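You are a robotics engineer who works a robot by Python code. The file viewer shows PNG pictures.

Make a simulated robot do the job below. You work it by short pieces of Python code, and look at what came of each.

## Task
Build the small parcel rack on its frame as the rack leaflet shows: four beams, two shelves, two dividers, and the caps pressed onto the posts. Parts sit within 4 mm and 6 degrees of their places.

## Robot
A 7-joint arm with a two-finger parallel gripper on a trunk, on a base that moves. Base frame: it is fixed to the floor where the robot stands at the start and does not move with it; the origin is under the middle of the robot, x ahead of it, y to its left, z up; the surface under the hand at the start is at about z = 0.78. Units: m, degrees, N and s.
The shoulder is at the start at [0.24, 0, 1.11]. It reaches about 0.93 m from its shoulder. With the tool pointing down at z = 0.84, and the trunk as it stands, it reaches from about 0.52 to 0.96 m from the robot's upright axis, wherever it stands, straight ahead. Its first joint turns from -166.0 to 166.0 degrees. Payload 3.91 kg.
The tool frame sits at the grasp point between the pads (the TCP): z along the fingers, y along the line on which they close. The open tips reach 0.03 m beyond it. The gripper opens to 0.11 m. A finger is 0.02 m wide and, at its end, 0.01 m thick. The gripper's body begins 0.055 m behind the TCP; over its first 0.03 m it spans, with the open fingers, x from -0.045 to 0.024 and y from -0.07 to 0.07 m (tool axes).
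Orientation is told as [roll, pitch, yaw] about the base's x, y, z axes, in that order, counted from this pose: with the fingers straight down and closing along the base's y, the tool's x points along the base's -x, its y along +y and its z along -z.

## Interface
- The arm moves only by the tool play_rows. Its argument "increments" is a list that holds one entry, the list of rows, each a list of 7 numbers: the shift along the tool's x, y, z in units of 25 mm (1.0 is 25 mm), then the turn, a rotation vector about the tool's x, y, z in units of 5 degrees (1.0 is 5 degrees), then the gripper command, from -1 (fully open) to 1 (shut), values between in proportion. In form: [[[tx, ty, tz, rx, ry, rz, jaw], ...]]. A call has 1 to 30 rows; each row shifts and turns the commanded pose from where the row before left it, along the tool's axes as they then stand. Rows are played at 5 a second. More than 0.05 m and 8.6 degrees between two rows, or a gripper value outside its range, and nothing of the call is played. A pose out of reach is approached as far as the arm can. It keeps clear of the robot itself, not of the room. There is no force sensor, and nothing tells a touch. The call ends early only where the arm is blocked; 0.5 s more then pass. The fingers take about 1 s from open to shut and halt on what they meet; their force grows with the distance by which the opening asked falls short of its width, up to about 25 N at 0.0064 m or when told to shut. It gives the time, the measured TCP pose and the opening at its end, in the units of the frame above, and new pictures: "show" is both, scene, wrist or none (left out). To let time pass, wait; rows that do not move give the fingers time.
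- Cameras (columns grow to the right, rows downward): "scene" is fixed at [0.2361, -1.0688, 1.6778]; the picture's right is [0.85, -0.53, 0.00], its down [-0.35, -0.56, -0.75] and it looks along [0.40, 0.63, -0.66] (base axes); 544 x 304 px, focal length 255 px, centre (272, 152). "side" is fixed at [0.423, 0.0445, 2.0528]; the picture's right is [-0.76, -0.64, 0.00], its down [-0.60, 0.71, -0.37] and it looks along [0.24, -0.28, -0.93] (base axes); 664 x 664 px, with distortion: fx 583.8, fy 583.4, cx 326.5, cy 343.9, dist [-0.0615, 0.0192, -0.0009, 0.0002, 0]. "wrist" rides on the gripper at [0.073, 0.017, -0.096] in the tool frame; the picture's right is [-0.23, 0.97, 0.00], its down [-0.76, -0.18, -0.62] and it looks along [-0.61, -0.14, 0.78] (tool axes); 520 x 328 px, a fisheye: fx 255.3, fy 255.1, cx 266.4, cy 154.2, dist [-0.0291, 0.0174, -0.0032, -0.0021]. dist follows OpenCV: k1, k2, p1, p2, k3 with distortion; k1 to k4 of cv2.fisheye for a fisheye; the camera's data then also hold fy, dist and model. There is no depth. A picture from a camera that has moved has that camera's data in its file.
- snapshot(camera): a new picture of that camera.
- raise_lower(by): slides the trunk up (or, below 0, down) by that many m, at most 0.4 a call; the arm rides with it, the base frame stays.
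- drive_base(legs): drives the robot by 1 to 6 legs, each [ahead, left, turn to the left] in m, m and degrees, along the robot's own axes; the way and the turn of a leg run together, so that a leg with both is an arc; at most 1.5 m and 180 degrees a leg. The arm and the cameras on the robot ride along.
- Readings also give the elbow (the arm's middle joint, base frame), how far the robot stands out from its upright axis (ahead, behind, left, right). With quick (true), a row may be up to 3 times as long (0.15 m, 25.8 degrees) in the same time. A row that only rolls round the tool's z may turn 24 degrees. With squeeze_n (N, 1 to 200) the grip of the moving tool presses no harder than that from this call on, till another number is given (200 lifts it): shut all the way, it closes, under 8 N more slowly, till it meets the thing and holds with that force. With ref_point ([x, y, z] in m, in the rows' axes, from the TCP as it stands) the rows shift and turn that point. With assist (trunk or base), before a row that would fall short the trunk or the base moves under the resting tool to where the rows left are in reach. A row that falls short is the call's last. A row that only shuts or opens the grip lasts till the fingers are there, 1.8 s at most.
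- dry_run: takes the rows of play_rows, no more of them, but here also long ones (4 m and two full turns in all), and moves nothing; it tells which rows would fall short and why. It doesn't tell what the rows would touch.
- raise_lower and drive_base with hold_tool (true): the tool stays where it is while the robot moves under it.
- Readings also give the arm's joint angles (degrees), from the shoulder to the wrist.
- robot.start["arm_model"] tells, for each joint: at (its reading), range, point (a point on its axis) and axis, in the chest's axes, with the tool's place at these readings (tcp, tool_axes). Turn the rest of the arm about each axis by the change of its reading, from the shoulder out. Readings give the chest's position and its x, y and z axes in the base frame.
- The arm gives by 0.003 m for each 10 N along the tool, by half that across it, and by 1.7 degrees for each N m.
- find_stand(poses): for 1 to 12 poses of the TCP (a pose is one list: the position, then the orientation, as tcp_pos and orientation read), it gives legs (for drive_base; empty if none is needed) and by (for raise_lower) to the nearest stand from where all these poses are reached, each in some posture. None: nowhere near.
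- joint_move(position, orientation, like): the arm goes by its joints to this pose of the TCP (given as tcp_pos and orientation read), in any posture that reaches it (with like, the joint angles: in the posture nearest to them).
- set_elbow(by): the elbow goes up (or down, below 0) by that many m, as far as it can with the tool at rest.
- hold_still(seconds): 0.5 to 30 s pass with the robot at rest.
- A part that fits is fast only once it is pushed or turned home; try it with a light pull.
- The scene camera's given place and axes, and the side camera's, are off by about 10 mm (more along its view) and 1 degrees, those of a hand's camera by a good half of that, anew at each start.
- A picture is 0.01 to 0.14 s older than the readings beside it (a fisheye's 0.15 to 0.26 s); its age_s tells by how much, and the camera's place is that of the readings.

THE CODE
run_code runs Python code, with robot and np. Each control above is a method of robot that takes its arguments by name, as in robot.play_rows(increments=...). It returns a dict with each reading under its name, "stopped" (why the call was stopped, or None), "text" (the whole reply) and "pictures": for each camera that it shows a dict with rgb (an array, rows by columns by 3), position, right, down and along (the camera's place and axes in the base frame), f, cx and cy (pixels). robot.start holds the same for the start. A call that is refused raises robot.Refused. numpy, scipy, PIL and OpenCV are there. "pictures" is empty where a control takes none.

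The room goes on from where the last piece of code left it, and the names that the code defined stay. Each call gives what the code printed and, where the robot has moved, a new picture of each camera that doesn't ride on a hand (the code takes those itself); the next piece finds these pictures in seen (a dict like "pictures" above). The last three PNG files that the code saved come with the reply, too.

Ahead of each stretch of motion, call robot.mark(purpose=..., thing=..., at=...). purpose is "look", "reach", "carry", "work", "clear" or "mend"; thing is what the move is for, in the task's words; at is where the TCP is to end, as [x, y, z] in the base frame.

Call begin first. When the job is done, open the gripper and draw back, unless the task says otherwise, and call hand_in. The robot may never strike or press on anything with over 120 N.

Request:
begin()

```text
The code runs in /workdir/runs/start0.
t: 0.0
tcp_pos: [0.5531, 0.0501, 1.1797]
orientation: [0.0, 0.0, 0.1]
grip_width: 0.1099
joint angles: [-76.8, 110.2, 53.7, 120.3, 52.6, 107.8, 123.7]
elbow: [0.3422, 0.3136, 1.2542]
trunk travel left (down, up): [-0.625, 0.057]
robot x, y, heading: [-0.0043, -0.0049, -0.0]
stands out: [0.603, 0.34, 0.387, 0.34]
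chest position: [0.1406, 0.0003, 1.1105]
chest axes: [[1.0, 0.0, 0.0], [0.0, 1.0, 0.0], [0.0, 0.0, 1.0]]
at 0 s; pictures: scene, side
```

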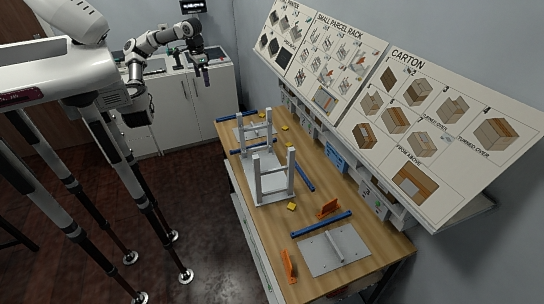

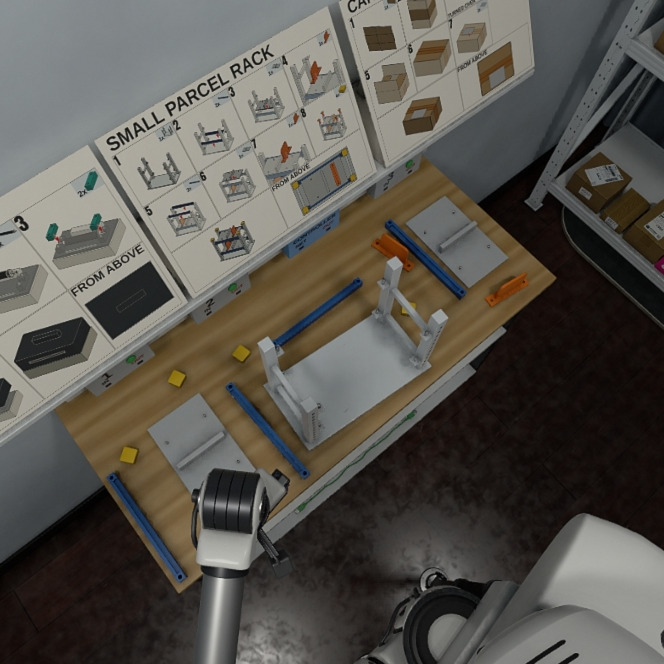

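```python
import numpy as np, cv2
from PIL import Image
print(robot.start.keys())
for k,v in robot.start.items():
    if k!='pictures': print(k, v)
for n,p in robot.start['pictures'].items():
    print(n,{k:(v if k!='rgb' else v.shape) for k,v in p.items()})
def save(rgb,name,box=None,s=1):
    im=Image.fromarray(rgb)
    if box: im=im.crop(box)
    im=im.resize((int(im.width*s),int(im.height*s)),Image.LANCZOS)
    im.save(name)
side=robot.start['pictures']['side']
save(side['rgb'],'a.png',(90,0,400,310),4)
w=robot.snapshot(camera='wrist')
print(w.keys(), w['text'])
save(w['pictures']['wrist']['rgb'],'b.png',None,2)
save(side['rgb'],'c.png',(50,150,570,610),2.5)
```

```text
dict_keys(['stopped', 'text', 't', 'tcp_pos', 'orientation', 'grip_width', 'joint angles', 'elbow', 'trunk travel left (down, up)', 'robot x, y, heading', 'stands out', 'chest position', 'chest axes', 'pictures', 'arm_model'])
stopped None
text t: 0.0
tcp_pos: [0.5531, 0.0501, 1.1797]
orientation: [0.0, 0.0, 0.1]
grip_width: 0.1099
joint angles: [-76.8, 110.2, 53.7, 120.3, 52.6, 107.8, 123.7]
elbow: [0.3422, 0.3136, 1.2542]
trunk travel left (down, up): [-0.625, 0.057]
robot x, y, heading: [-0.0043, -0.0049, -0.0]
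stands out: [0.603, 0.34, 0.387, 0.34]
chest position: [0.1406, 0.0003, 1.1105]
chest axes: [[1.0, 0.0, 0.0], [0.0, 1.0, 0.0], [0.0, 0.0, 1.0]]
t 0.0
tcp_pos [0.5531, 0.0501, 1.1797]
orientation [0.0, 0.0, 0.1]
grip_width 0.1099
joint angles [-76.8, 110.2, 53.7, 120.3, 52.6, 107.8, 123.7]
elbow [0.3422, 0.3136, 1.2542]
trunk travel left (down, up) [-0.625, 0.057]
robot x, y, heading [-0.0043, -0.0049, -0.0]
stands out [0.603, 0.34, 0.387, 0.34]
chest position [0.1406, 0.0003, 1.1105]
chest axes [[1.0, 0.0, 0.0], [0.0, 1.0, 0.0], [0.0, 0.0, 1.0]]
arm_model {'at': [-76.76, 110.17, 53.66, 120.31, 52.6, 107.81, 123.69], 'range': [[-164.0, 164.0], [-66.0, 124.0], [-147.0, 147.0], [2.0, 147.0], [-164.0, 164.0], [-115.0, 115.0], [-172.0, 172.0]], 'point': [[0.1, 0.0, 0.1], [0.1, 0.0, 0.0], [0.1232, 0.0987, 0.0372], [0.2034, 0.3154, 0.1438], [0.2839, 0.2452, 0.1994], [0.4131, 0.0512, 0.2744], [0.4132, 0.0512, 0.2044]], 'axis': [[0.0, 0.0, -1.0], [0.9734, -0.229, 0.0], [0.215, 0.9137, 0.3448], [0.6405, 0.1346, -0.7561], [0.528, -0.7921, 0.3062], [0.8321, 0.5547, 0.0003], [0.0005, -0.0002, -1.0]], 'slides': [False, False, False, False, False, False, False], 'tcp': [0.4132, 0.0512, 0.0694], 'tool_axes': [[-1.0, 0.0, -0.0005], [0.0, 1.0, -0.0002], [0.0005, -0.0002, -1.0]]}
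scene {'position': array([ 0.2361, -1.0688,  1.6778]), 'right': array([ 0.8471, -0.5314,  0.    ]), 'down': array([-0.3521, -0.5613, -0.749 ]), 'along': array([ 0.398 ,  0.6345, -0.6626]), 'f': 254.9, 'cx': 272.0, 'cy': 152.0, 'age_s': 0.044, 'rgb': (304, 544, 3)}
wrist {'position': array([0.4801, 0.0679, 1.2765]), 'right': array([2.266e-01, 9.740e-01, 5.000e-04]), 'down': array([ 0.7611, -0.1773,  0.624 ]), 'along': array([ 0.6078, -0.141 , -0.7814]), 'f': 255.3, 'cx': 266.4, 'cy': 154.2, 'fy': 255.1, 'dist': array([-0.0291,  0.0174, -0.0032, -0.0021]), 'model': 'fisheye', 'age_s': 0.219, 'rgb': (328, 520, 3)}
side {'position': array([0.423 , 0.0445, 2.0528]), 'right': array([-0.7644, -0.6448,  0.    ]), 'down': array([-0.5986,  0.7096, -0.3716]), 'along': array([ 0.2396, -0.2841, -0.9284]), 'f': 583.8, 'cx': 326.5, 'cy': 343.9, 'fy': 583.4, 'dist': array([-0.0615,  0.0192, -0.0009,  0.0002,  0.    ]), 'model': 'radial', 'age_s': 0.081, 'rgb': (664, 664, 3)}
dict_keys(['stopped', 'text', 'taken', 'pictures']) taken
at 0 s; pictures: a.png, b.png, c.png
```

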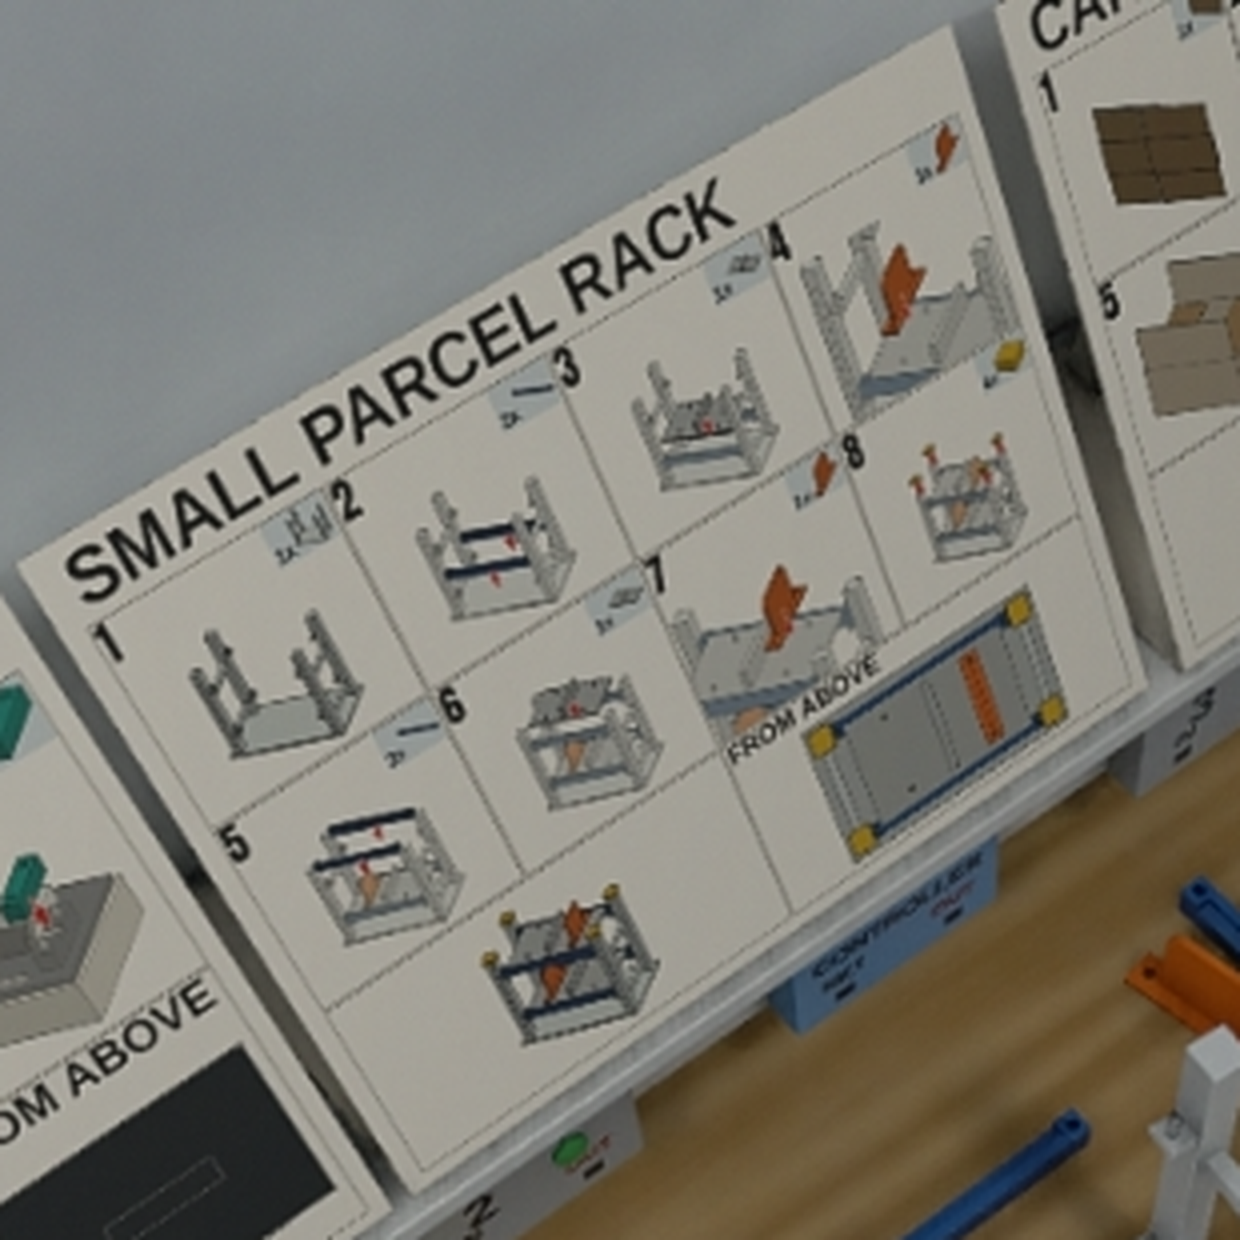

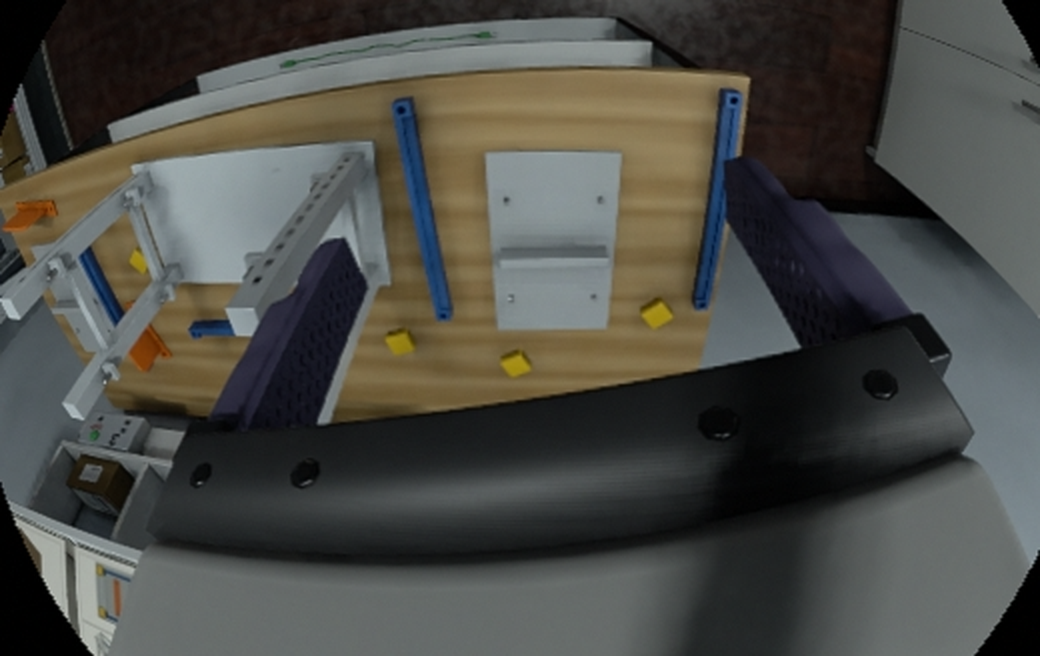

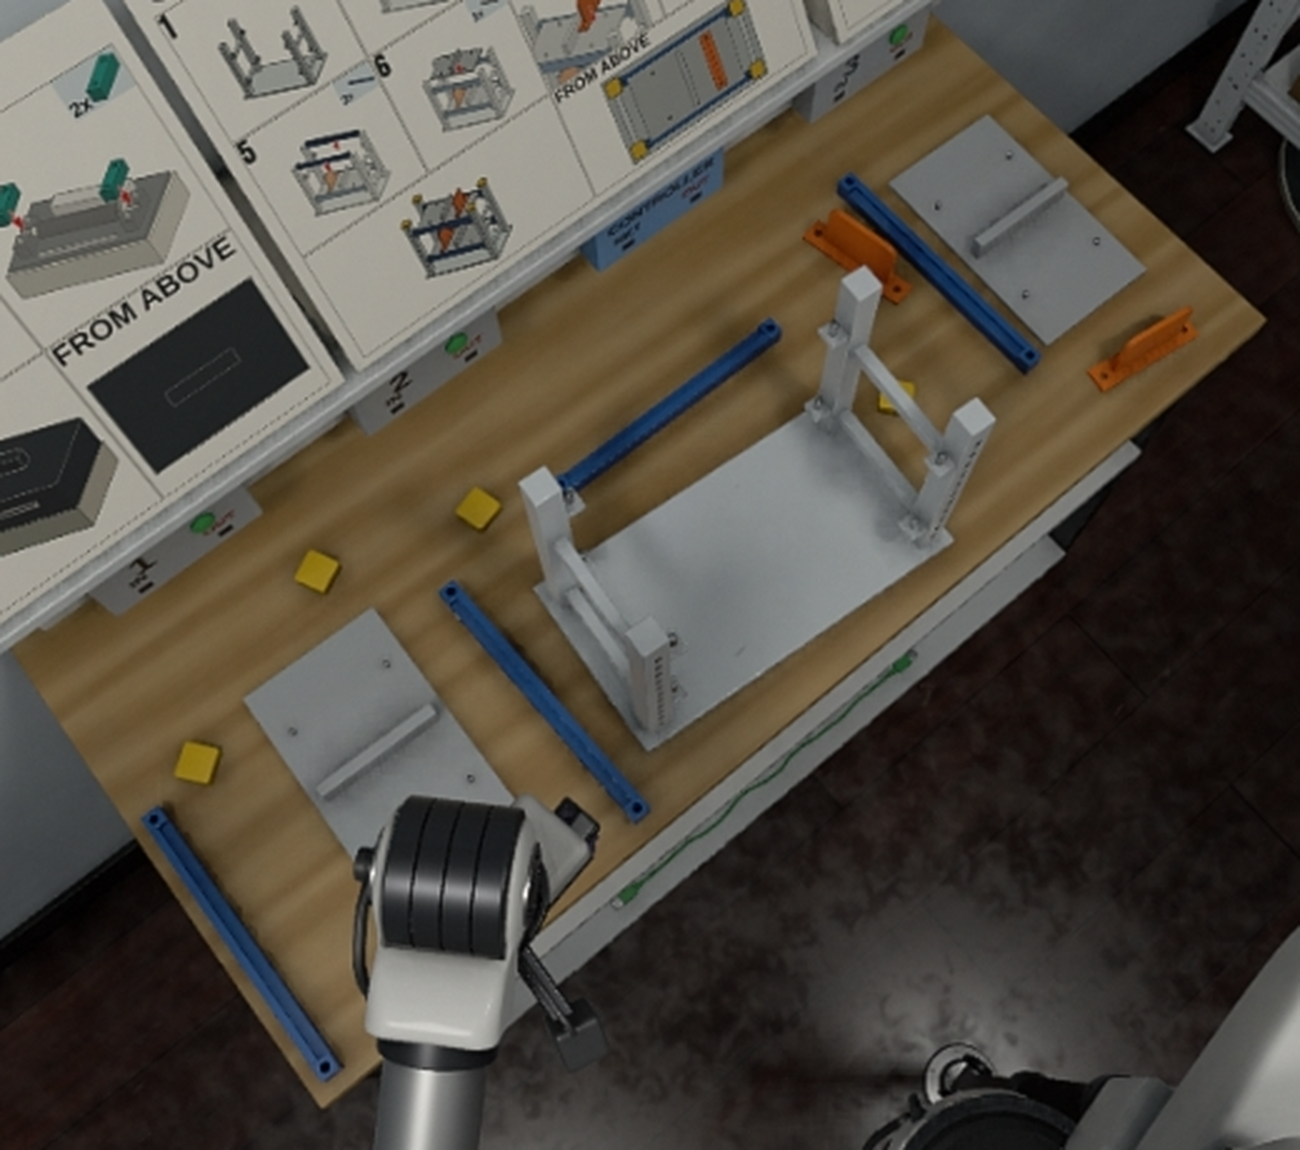

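```python
def avg(cam,n=6):
    ps=[robot.snapshot(camera=cam)['pictures'][cam] for i in range(n)]
    p=dict(ps[-1]); p['rgb']=np.mean([q['rgb'].astype(float) for q in ps],0).round().astype(np.uint8)
    p['sd']=np.std([q['rgb'].astype(float) for q in ps],0).mean()
    return p
S0=avg('side'); C0=avg('scene'); W0=avg('wrist')
print(S0['sd'],C0['sd'],W0['sd'])
def crop(p,name,box,s,gam=1.0):
    rgb=p['rgb'] if isinstance(p,dict) else p
    x0,y0,x1,y1=box
    a=rgb[y0:y1,x0:x1]
    if gam!=1: a=(255*(a/255.)**gam).astype(np.uint8)
    a=cv2.resize(a,None,fx=s,fy=s,interpolation=cv2.INTER_CUBIC)
    Image.fromarray(a).save(name)
    return a
# rectify the leaflet
src=np.float32([[95,141],[328,6],[376,173],[193,298]])
dst=np.float32([[0,0],[1500,0],[1500,1100],[0,1100]])
H=cv2.getPerspectiveTransform(src,dst)
Image.fromarray(cv2.warpPerspective(S0['rgb'],H,(1500,1100),flags=cv2.INTER_CUBIC)).save('a.png')
crop(S0,'b.png',(250,240,460,460),6)
crop(C0,'c.png',(200,90,400,300),6)
```

```text
0.6680751466818445 0.7068712076432514 2.6136282195259293
at 0 s; pictures: a.png, b.png, c.png
```

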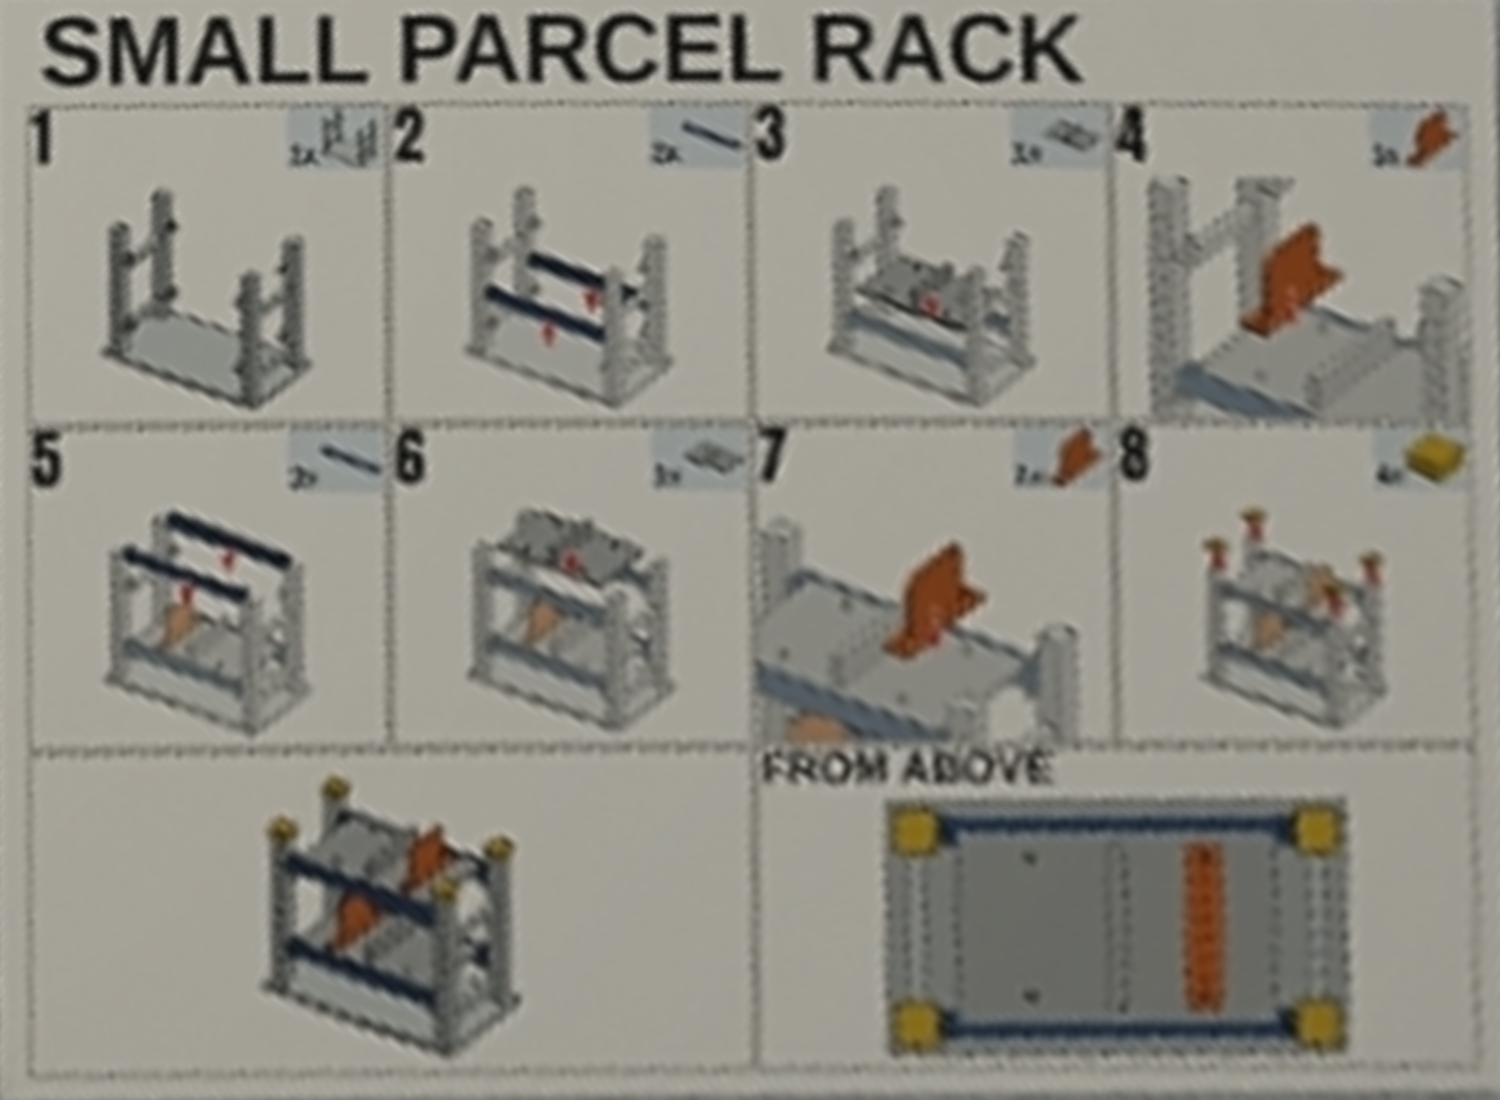

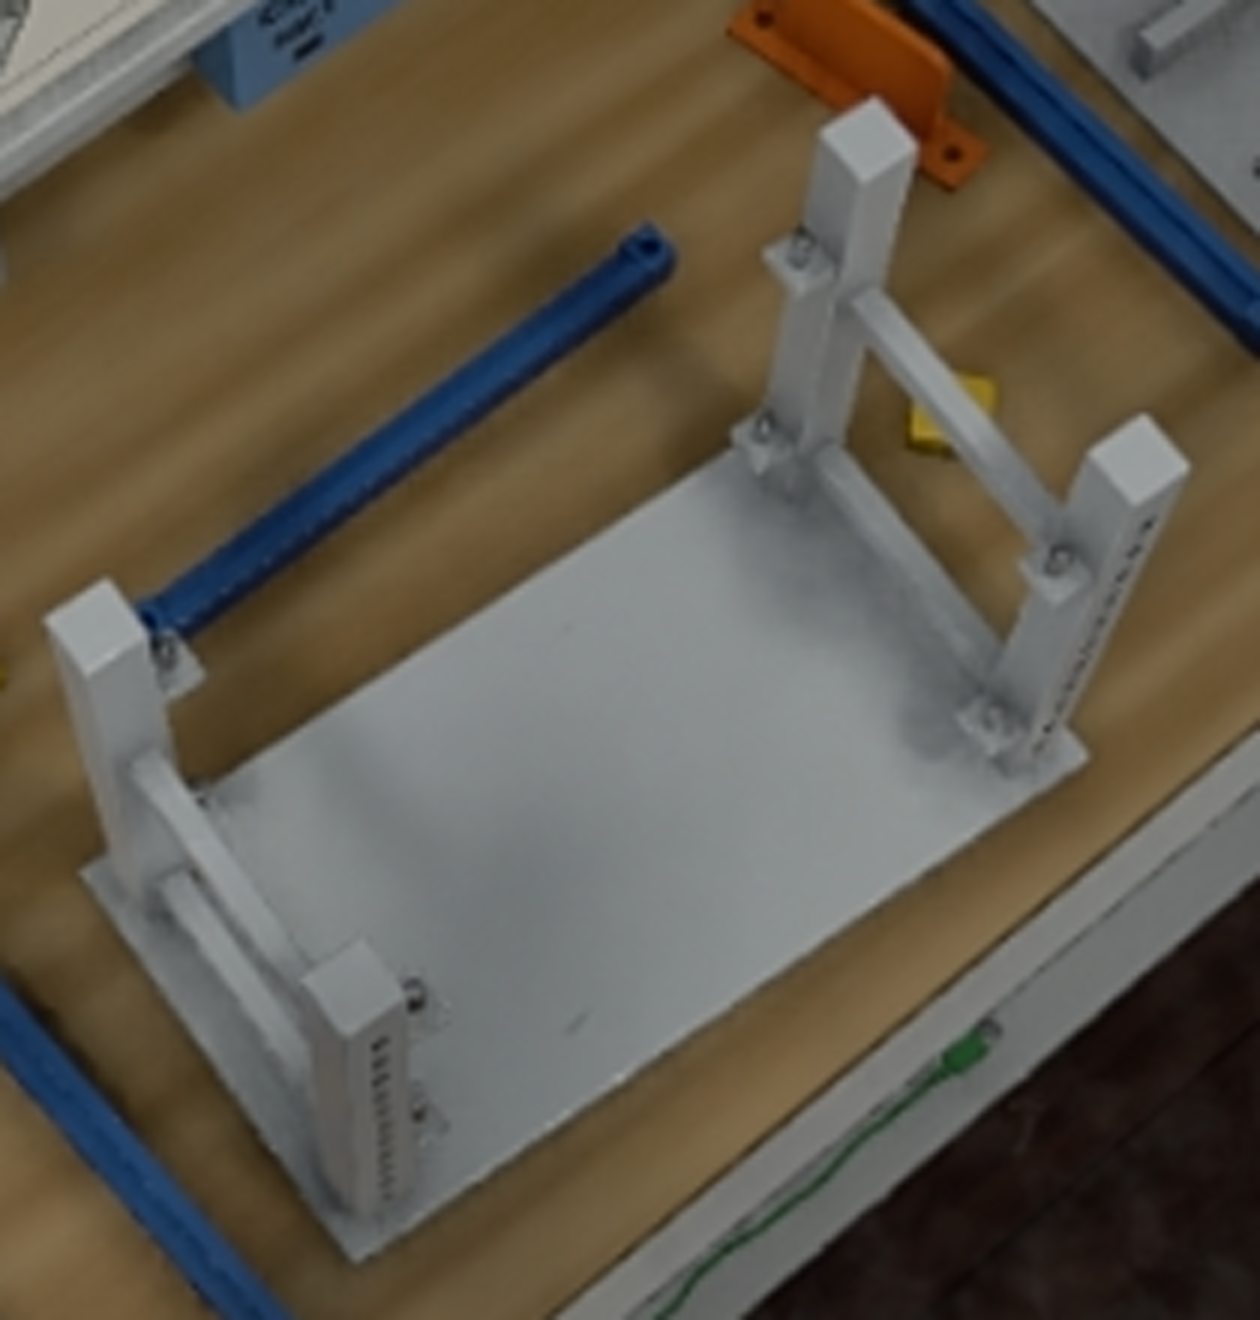

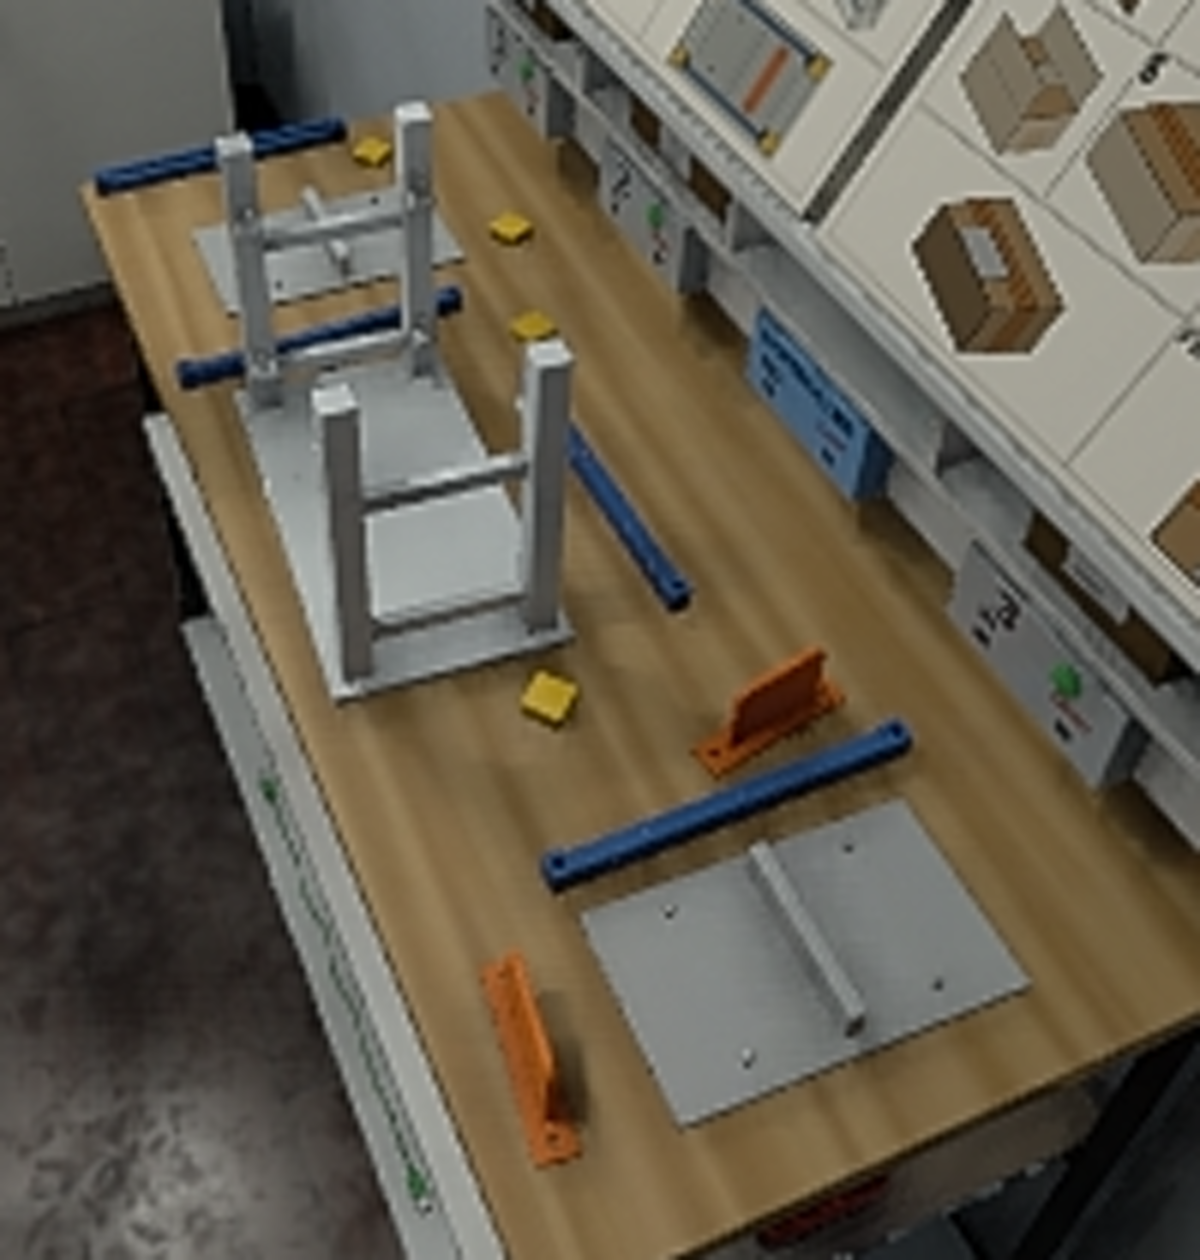

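```python
crop(S0,'a.png',(365,185,535,320),8,0.7)
crop(S0,'b.png',(95,335,320,595),5.5,0.7)
crop(W0,'c.png',(180,30,390,200),7,0.7)
```

```text
at 0 s; pictures: a.png, b.png, c.png
```

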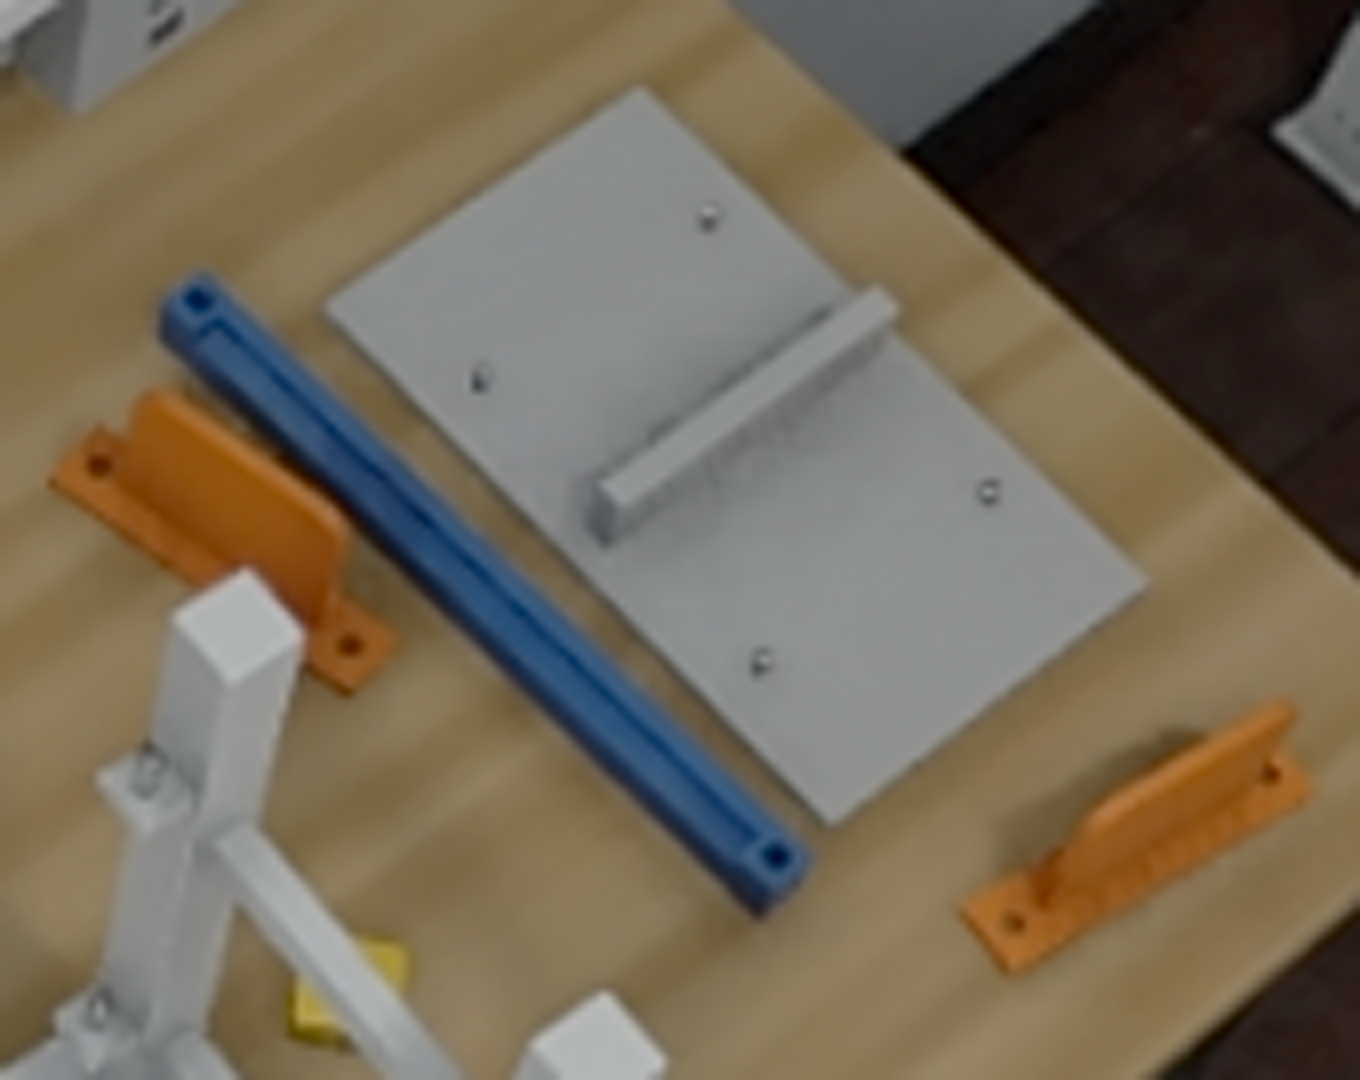

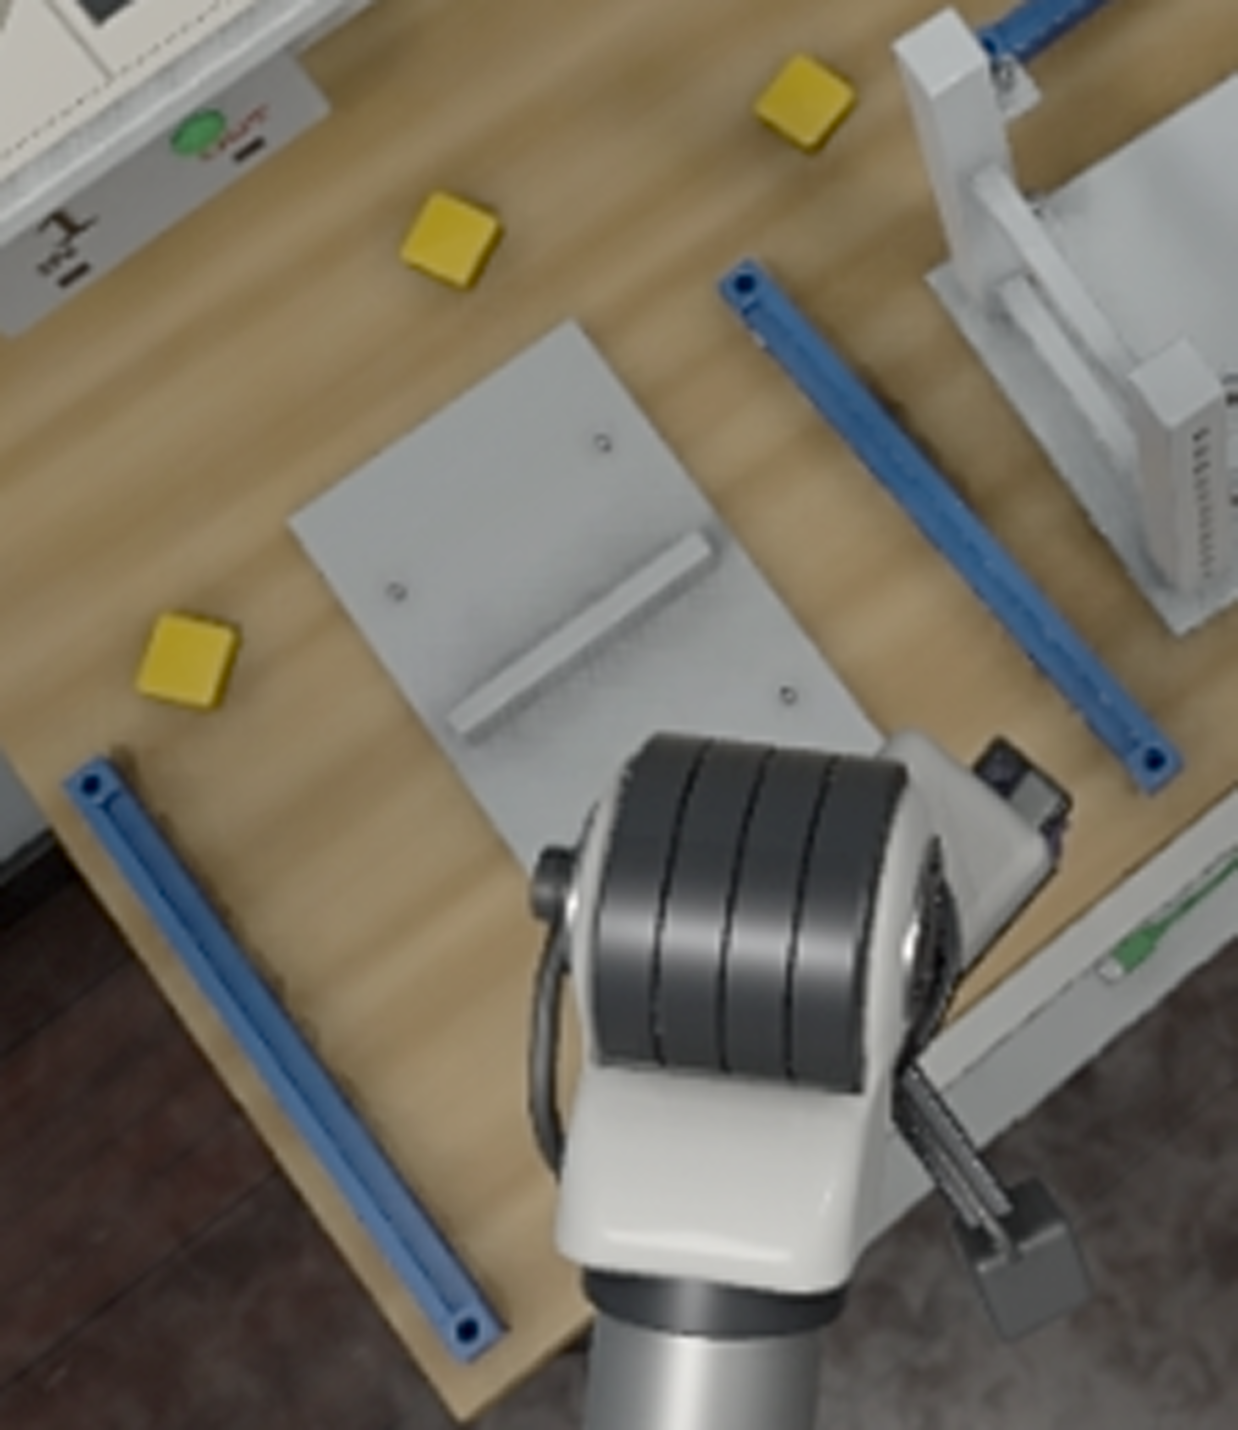

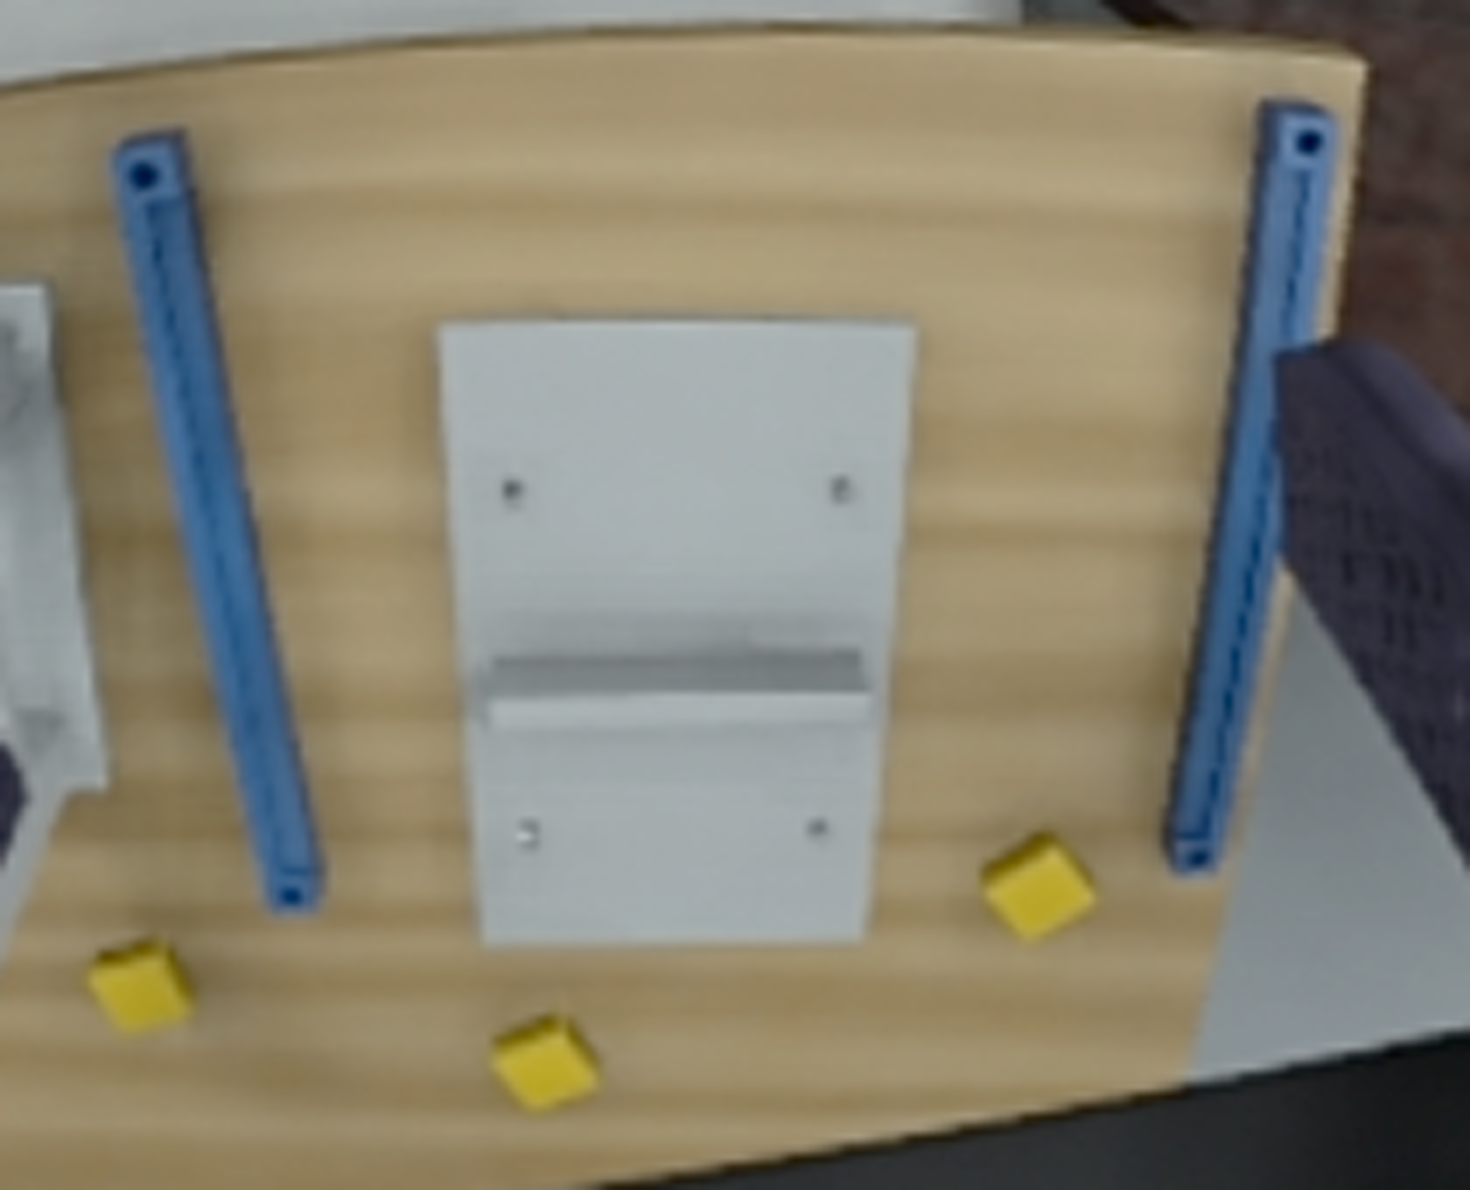

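```python
from scipy.spatial.transform import Rotation as Rot
from scipy.optimize import least_squares
np.set_printoptions(precision=4,suppress=True,linewidth=160)
def camR(p):
    R=np.stack([p['right'],p['down'],p['along']],1)
    u,s,vt=np.linalg.svd(R); return u@vt
def projc(p,Pc):
    Pc=np.atleast_2d(Pc); m=p.get('model')
    if m=='fisheye':
        r=np.hypot(Pc[:,0],Pc[:,1]); th=np.arctan2(r,Pc[:,2]); k=p['dist']
        td=th*(1+k[0]*th**2+k[1]*th**4+k[2]*th**6+k[3]*th**8)
        x=Pc[:,0]/np.maximum(r,1e-12)*td; y=Pc[:,1]/np.maximum(r,1e-12)*td
    else:
        x=Pc[:,0]/Pc[:,2]; y=Pc[:,1]/Pc[:,2]
        if m=='radial':
            k1,k2,p1,p2,k3=p['dist']; r2=x*x+y*y; g=1+k1*r2+k2*r2**2+k3*r2**3
            x,y=x*g+2*p1*x*y+p2*(r2+2*x*x), y*g+p1*(r2+2*y*y)+2*p2*x*y
    return np.stack([p['f']*x+p['cx'],p.get('fy',p['f'])*y+p['cy']],1)
CAL={'side':np.zeros(6),'scene':np.zeros(6),'wrist':np.zeros(6)}
def cname(p): return {'fisheye':'wrist','radial':'side'}.get(p.get('model'),'scene')
def campose(p,cal=None):
    c=(cal or CAL)[cname(p)]
    if 'R0' not in p: p['R0']=camR(p)
    R=p['R0']
    return np.array(p['position'])+R@c[:3], R@Rot.from_rotvec(c[3:]).as_matrix()
def proj(p,P,cal=None):
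    o,R=campose(p,cal); return projc(p,(np.atleast_2d(P)-o)@R)
def ray(p,uv,cal=None):
    uv=np.atleast_2d(np.array(uv,float)); m=p.get('model')
    K=np.array([[p['f'],0,p['cx']],[0,p.get('fy',p['f']),p['cy']],[0,0,1]])
    if m=='fisheye':
        x=(uv[:,0]-K[0,2])/K[0,0]; y=(uv[:,1]-K[1,2])/K[1,1]; td=np.hypot(x,y); th=td.copy(); k=p['dist']
        for i in range(20): th=td/(1+k[0]*th**2+k[1]*th**4+k[2]*th**6+k[3]*th**8)
        d=np.stack([x/np.maximum(td,1e-9)*np.sin(th),y/np.maximum(td,1e-9)*np.sin(th),np.cos(th)],1)
    else:
        q=cv2.undistortPoints(uv[:,None,:],K,np.array(p['dist']) if m else None)[:,0]
        d=np.c_[q,np.ones(len(q))]; d/=np.linalg.norm(d,axis=1)[:,None]
    o,R=campose(p,cal); return o,d@R.T
def onz(p,uv,z):
    o,d=ray(p,uv); return (o+d*((z-o[2])/d[:,2])[:,None]).squeeze()
def cp(box,s,X,Y): return (box[0]+(X+.5)/s-.5, box[1]+(Y+.5)/s-.5)
IM={'S0':S0,'C0':C0,'W0':W0}
OBS=[]
def add(im,box,s,**pts):
    for k,(X,Y) in pts.items(): OBS.append((im,k,np.array(cp(box,s,X,Y))))
add('S0',(365,185),8,sR_pm=(640,85),sR_mm=(1150,580),sR_mp=(833,826),sR_pp=(324,308),pR_pm=(708,217),pR_pp=(481,380),pR_mm=(989,491),pR_mp=(762,660),bR_p=(198,298),bR_m=(777,855),d1_p=(99,464),d1_m=(349,644),d2_p=(1015,921),d2_m=(1270,775))
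add('S0',(95,335),5.5,bL2_p=(744,284),bL2_m=(1154,760),bL1_p=(91,784),bL1_m=(467,1329),sL_pm=(573,318),sL_pp=(288,521),pL_pm=(602,442),pL_pp=(397,591),pL_mm=(788,694),c3=(805,101),c2=(450,238),c1=(188,659),tab=(463,1422))
add('S0',(250,240),6,t_pm=(868,139),t_mm=(1138,460),t_mp=(351,988),t_pp=(96,627),f_mp=(358,1262),f_mm=(1088,755),f_pp=(79,873),bB_m=(647,246),bB_p=(150,613))
add('W0',(180,30),7,bL2_m=(144,175),bL2_p=(291,894),bL1_m=(1308,141),bL1_p=(1196,858),sL_mm=(439,325),sL_mp=(916,324),sL_pp=(864,941),sL_pm=(483,944),pL_mm=(513,490),pL_mp=(841,489),pL_pm=(528,833),pL_pp=(818,828),c3=(140,992),c2=(545,1068),c1=(1040,890),tab=(1366,62),f_mp=(48,286),f_pp=(107,788))
add('C0',(200,90),6,sR_pp=(900,798),sR_pm=(1032,986),sR_mm=(686,1126),sR_mp=(581,915),pR_pp=(848,846),pR_pm=(938,982),pR_mm=(747,1055),pR_mp=(670,909),bR_p=(893,735),bR_m=(556,863),d2_m=(553,1139),d1_m=(713,753),t_mm=(335,395),t_pm=(548,350),t_mp=(232,145),t_pp=(413,111),c3=(533,323),c2=(511,225),c1=(372,148),tab=(80,187),f_mm=(334,695),sL_mp=(192,232),bB_m=(679,590))
def tri(obs):
    A=np.zeros((3,3));b=np.zeros(3)
    for p,uv in obs:
        o,d=ray(p,uv); d=d[0]; M=np.eye(3)-np.outer(d,d); A+=M;b+=M@o
    return np.linalg.solve(A,b)
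def bundle(verbose=True):
    names=sorted({k for _,k,_ in OBS if sum(o[1]==k for o in OBS)>1})
    X0=np.array([tri([(IM[i],uv) for i,k,uv in OBS if k==n]) for n in names])
    ix={n:i for i,n in enumerate(names)}
    ob=[o for o in OBS if o[1] in ix]
    sig=np.r_[[.007,.007,.012],[.012]*3,[.007,.007,.012],[.012]*3,[.004]*3,[.007]*3]
    def f(x):
        cal={'side':x[:6],'scene':x[6:12],'wrist':x[12:18]}; X=x[18:].reshape(-1,3); r=[]
        for im in IM:
            oo=[o for o in ob if o[0]==im]
            if oo: r.append(((proj(IM[im],X[[ix[o[1]] for o in oo]],cal)-np.array([o[2] for o in oo]))/0.4).ravel())
        r.append(x[:18]/sig); return np.concatenate(r)
    s=least_squares(f,np.r_[CAL['side'],CAL['scene'],CAL['wrist'],X0.ravel()],loss='soft_l1',x_scale=0.01)
    CAL.update(side=s.x[:6],scene=s.x[6:12],wrist=s.x[12:18])
    P=dict(zip(names,s.x[18:].reshape(-1,3)))
    if verbose:
        print(CAL)
        for n in names: print(n,P[n],[(i,(proj(IM[i],P[n])[0]-uv).round(1).tolist()) for i,k,uv in ob if k==n])
    return P
P=bundle()
```

```text
{'side': array([ 0.0014, -0.0011, -0.0007, -0.0028,  0.0062,  0.0033]), 'scene': array([-0.003 , -0.0019, -0.0037,  0.0032, -0.0046,  0.0145]), 'wrist': array([ 0.0002,  0.0001,  0.0013, -0.0037,  0.0041, -0.0052])}
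bB_m [ 0.7867 -0.5197  0.7946] [('S0', [0.0, 0.1]), ('C0', [0.1, -0.1])]
bL1_m [0.6414 0.2362 0.795 ] [('S0', [0.0, 0.2]), ('W0', [-0.1, 0.2])]
bL1_p [0.8934 0.1882 0.8003] [('S0', [0.0, -0.1]), ('W0', [0.1, -0.0])]
bL2_m [ 0.583  -0.0851  0.8053] [('S0', [0.0, 0.0]), ('W0', [0.0, 0.0])]
bL2_p [ 0.8365 -0.1243  0.8039] [('S0', [0.1, -0.0]), ('W0', [0.1, 0.0])]
bR_m [ 0.5743 -0.6572  0.798 ] [('S0', [0.1, 0.2]), ('C0', [0.5, -0.1])]
bR_p [ 0.8291 -0.7027  0.795 ] [('S0', [0.1, 0.3]), ('C0', [0.7, -0.2])]
c1 [0.9023 0.1308 0.7932] [('S0', [-0.1, 0.3]), ('W0', [-0.2, 0.3]), ('C0', [-0.0, 0.4])]
c2 [ 0.9474 -0.0616  0.7936] [('S0', [0.0, -0.1]), ('W0', [0.1, -0.0]), ('C0', [-0.1, -0.0])]
c3 [ 0.8751 -0.2005  0.7957] [('S0', [-0.0, -0.1]), ('W0', [0.0, -0.0]), ('C0', [-0.2, 0.1])]
d1_m [ 0.7205 -0.6401  0.7826] [('S0', [0.1, 0.1]), ('C0', [0.3, -0.1])]
d2_m [ 0.4753 -0.789   0.7807] [('S0', [-0.0, -0.0]), ('C0', [-0.0, 0.0])]
f_mm [ 0.5209 -0.4591  0.7905] [('S0', [0.0, 0.0]), ('C0', [0.1, -0.0])]
f_mp [ 0.6105 -0.131   0.7869] [('S0', [-0.5, -0.1]), ('W0', [-0.2, -0.3])]
f_pp [ 0.7839 -0.1752  0.796 ] [('S0', [0.2, -0.0]), ('W0', [0.2, 0.1])]
pL_mm [ 0.7129 -0.0138  0.7862] [('S0', [0.0, -0.0]), ('W0', [0.0, 0.0])]
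pL_pm [ 0.8392 -0.0403  0.7902] [('S0', [0.2, -0.1]), ('W0', [0.2, 0.0])]
pL_pp [0.8601 0.057  0.7885] [('S0', [0.1, -0.1]), ('W0', [0.1, -0.0])]
pR_mm [ 0.5981 -0.8136  0.7856] [('S0', [0.0, 0.1]), ('C0', [0.1, -0.0])]
pR_mp [ 0.6185 -0.7166  0.7862] [('S0', [0.0, 0.0]), ('C0', [0.0, -0.0])]
pR_pm [ 0.7261 -0.8418  0.7833] [('S0', [-0.0, -0.0]), ('C0', [-0.0, 0.0])]
pR_pp [ 0.7459 -0.7438  0.7835] [('S0', [0.0, 0.0]), ('C0', [0.0, -0.0])]
sL_mp [0.6846 0.1148 0.7845] [('W0', [-0.0, -0.1]), ('C0', [0.1, -0.1])]
sL_pm [ 0.8859 -0.0699  0.7883] [('S0', [-0.1, 0.0]), ('W0', [-0.1, -0.0])]
sL_pp [0.9137 0.0656 0.7901] [('S0', [-0.0, 0.0]), ('W0', [-0.0, 0.0])]
sR_mm [ 0.5424 -0.8238  0.7799] [('S0', [-0.1, -0.2]), ('C0', [-0.3, 0.1])]
sR_mp [ 0.5698 -0.6867  0.7805] [('S0', [-0.1, -0.1]), ('C0', [-0.3, 0.1])]
sR_pm [ 0.7744 -0.8733  0.7784] [('S0', [-0.0, -0.1]), ('C0', [-0.1, 0.1])]
sR_pp [ 0.8016 -0.735   0.7806] [('S0', [-0.1, -0.1]), ('C0', [-0.2, 0.1])]
t_mm [ 0.5465 -0.4441  1.0544] [('S0', [-0.1, -0.1]), ('C0', [-0.2, 0.1])]
t_mp [ 0.6245 -0.1555  1.0531] [('S0', [0.1, 0.1]), ('C0', [0.5, -0.1])]
t_pm [ 0.6812 -0.4809  1.0541] [('S0', [0.0, 0.0]), ('C0', [0.0, -0.0])]
t_pp [ 0.7591 -0.1923  1.0545] [('S0', [-0.0, -0.1]), ('C0', [-0.2, 0.1])]
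tab [0.6234 0.263  0.7775] [('S0', [-0.2, -0.1]), ('W0', [-0.1, -0.1]), ('C0', [-0.2, -0.1])]
at 0 s; pictures: none, as the robot has not moved
```

```python
crop(W0,'a.png',(0,60,200,220),7,0.8)
crop(S0,'b.png',(360,250,455,375),11,0.9)
crop(C0,'c.png',(220,0,544,304),4,0.8)
```

```text
at 0 s; pictures: a.png, b.png, c.png
```

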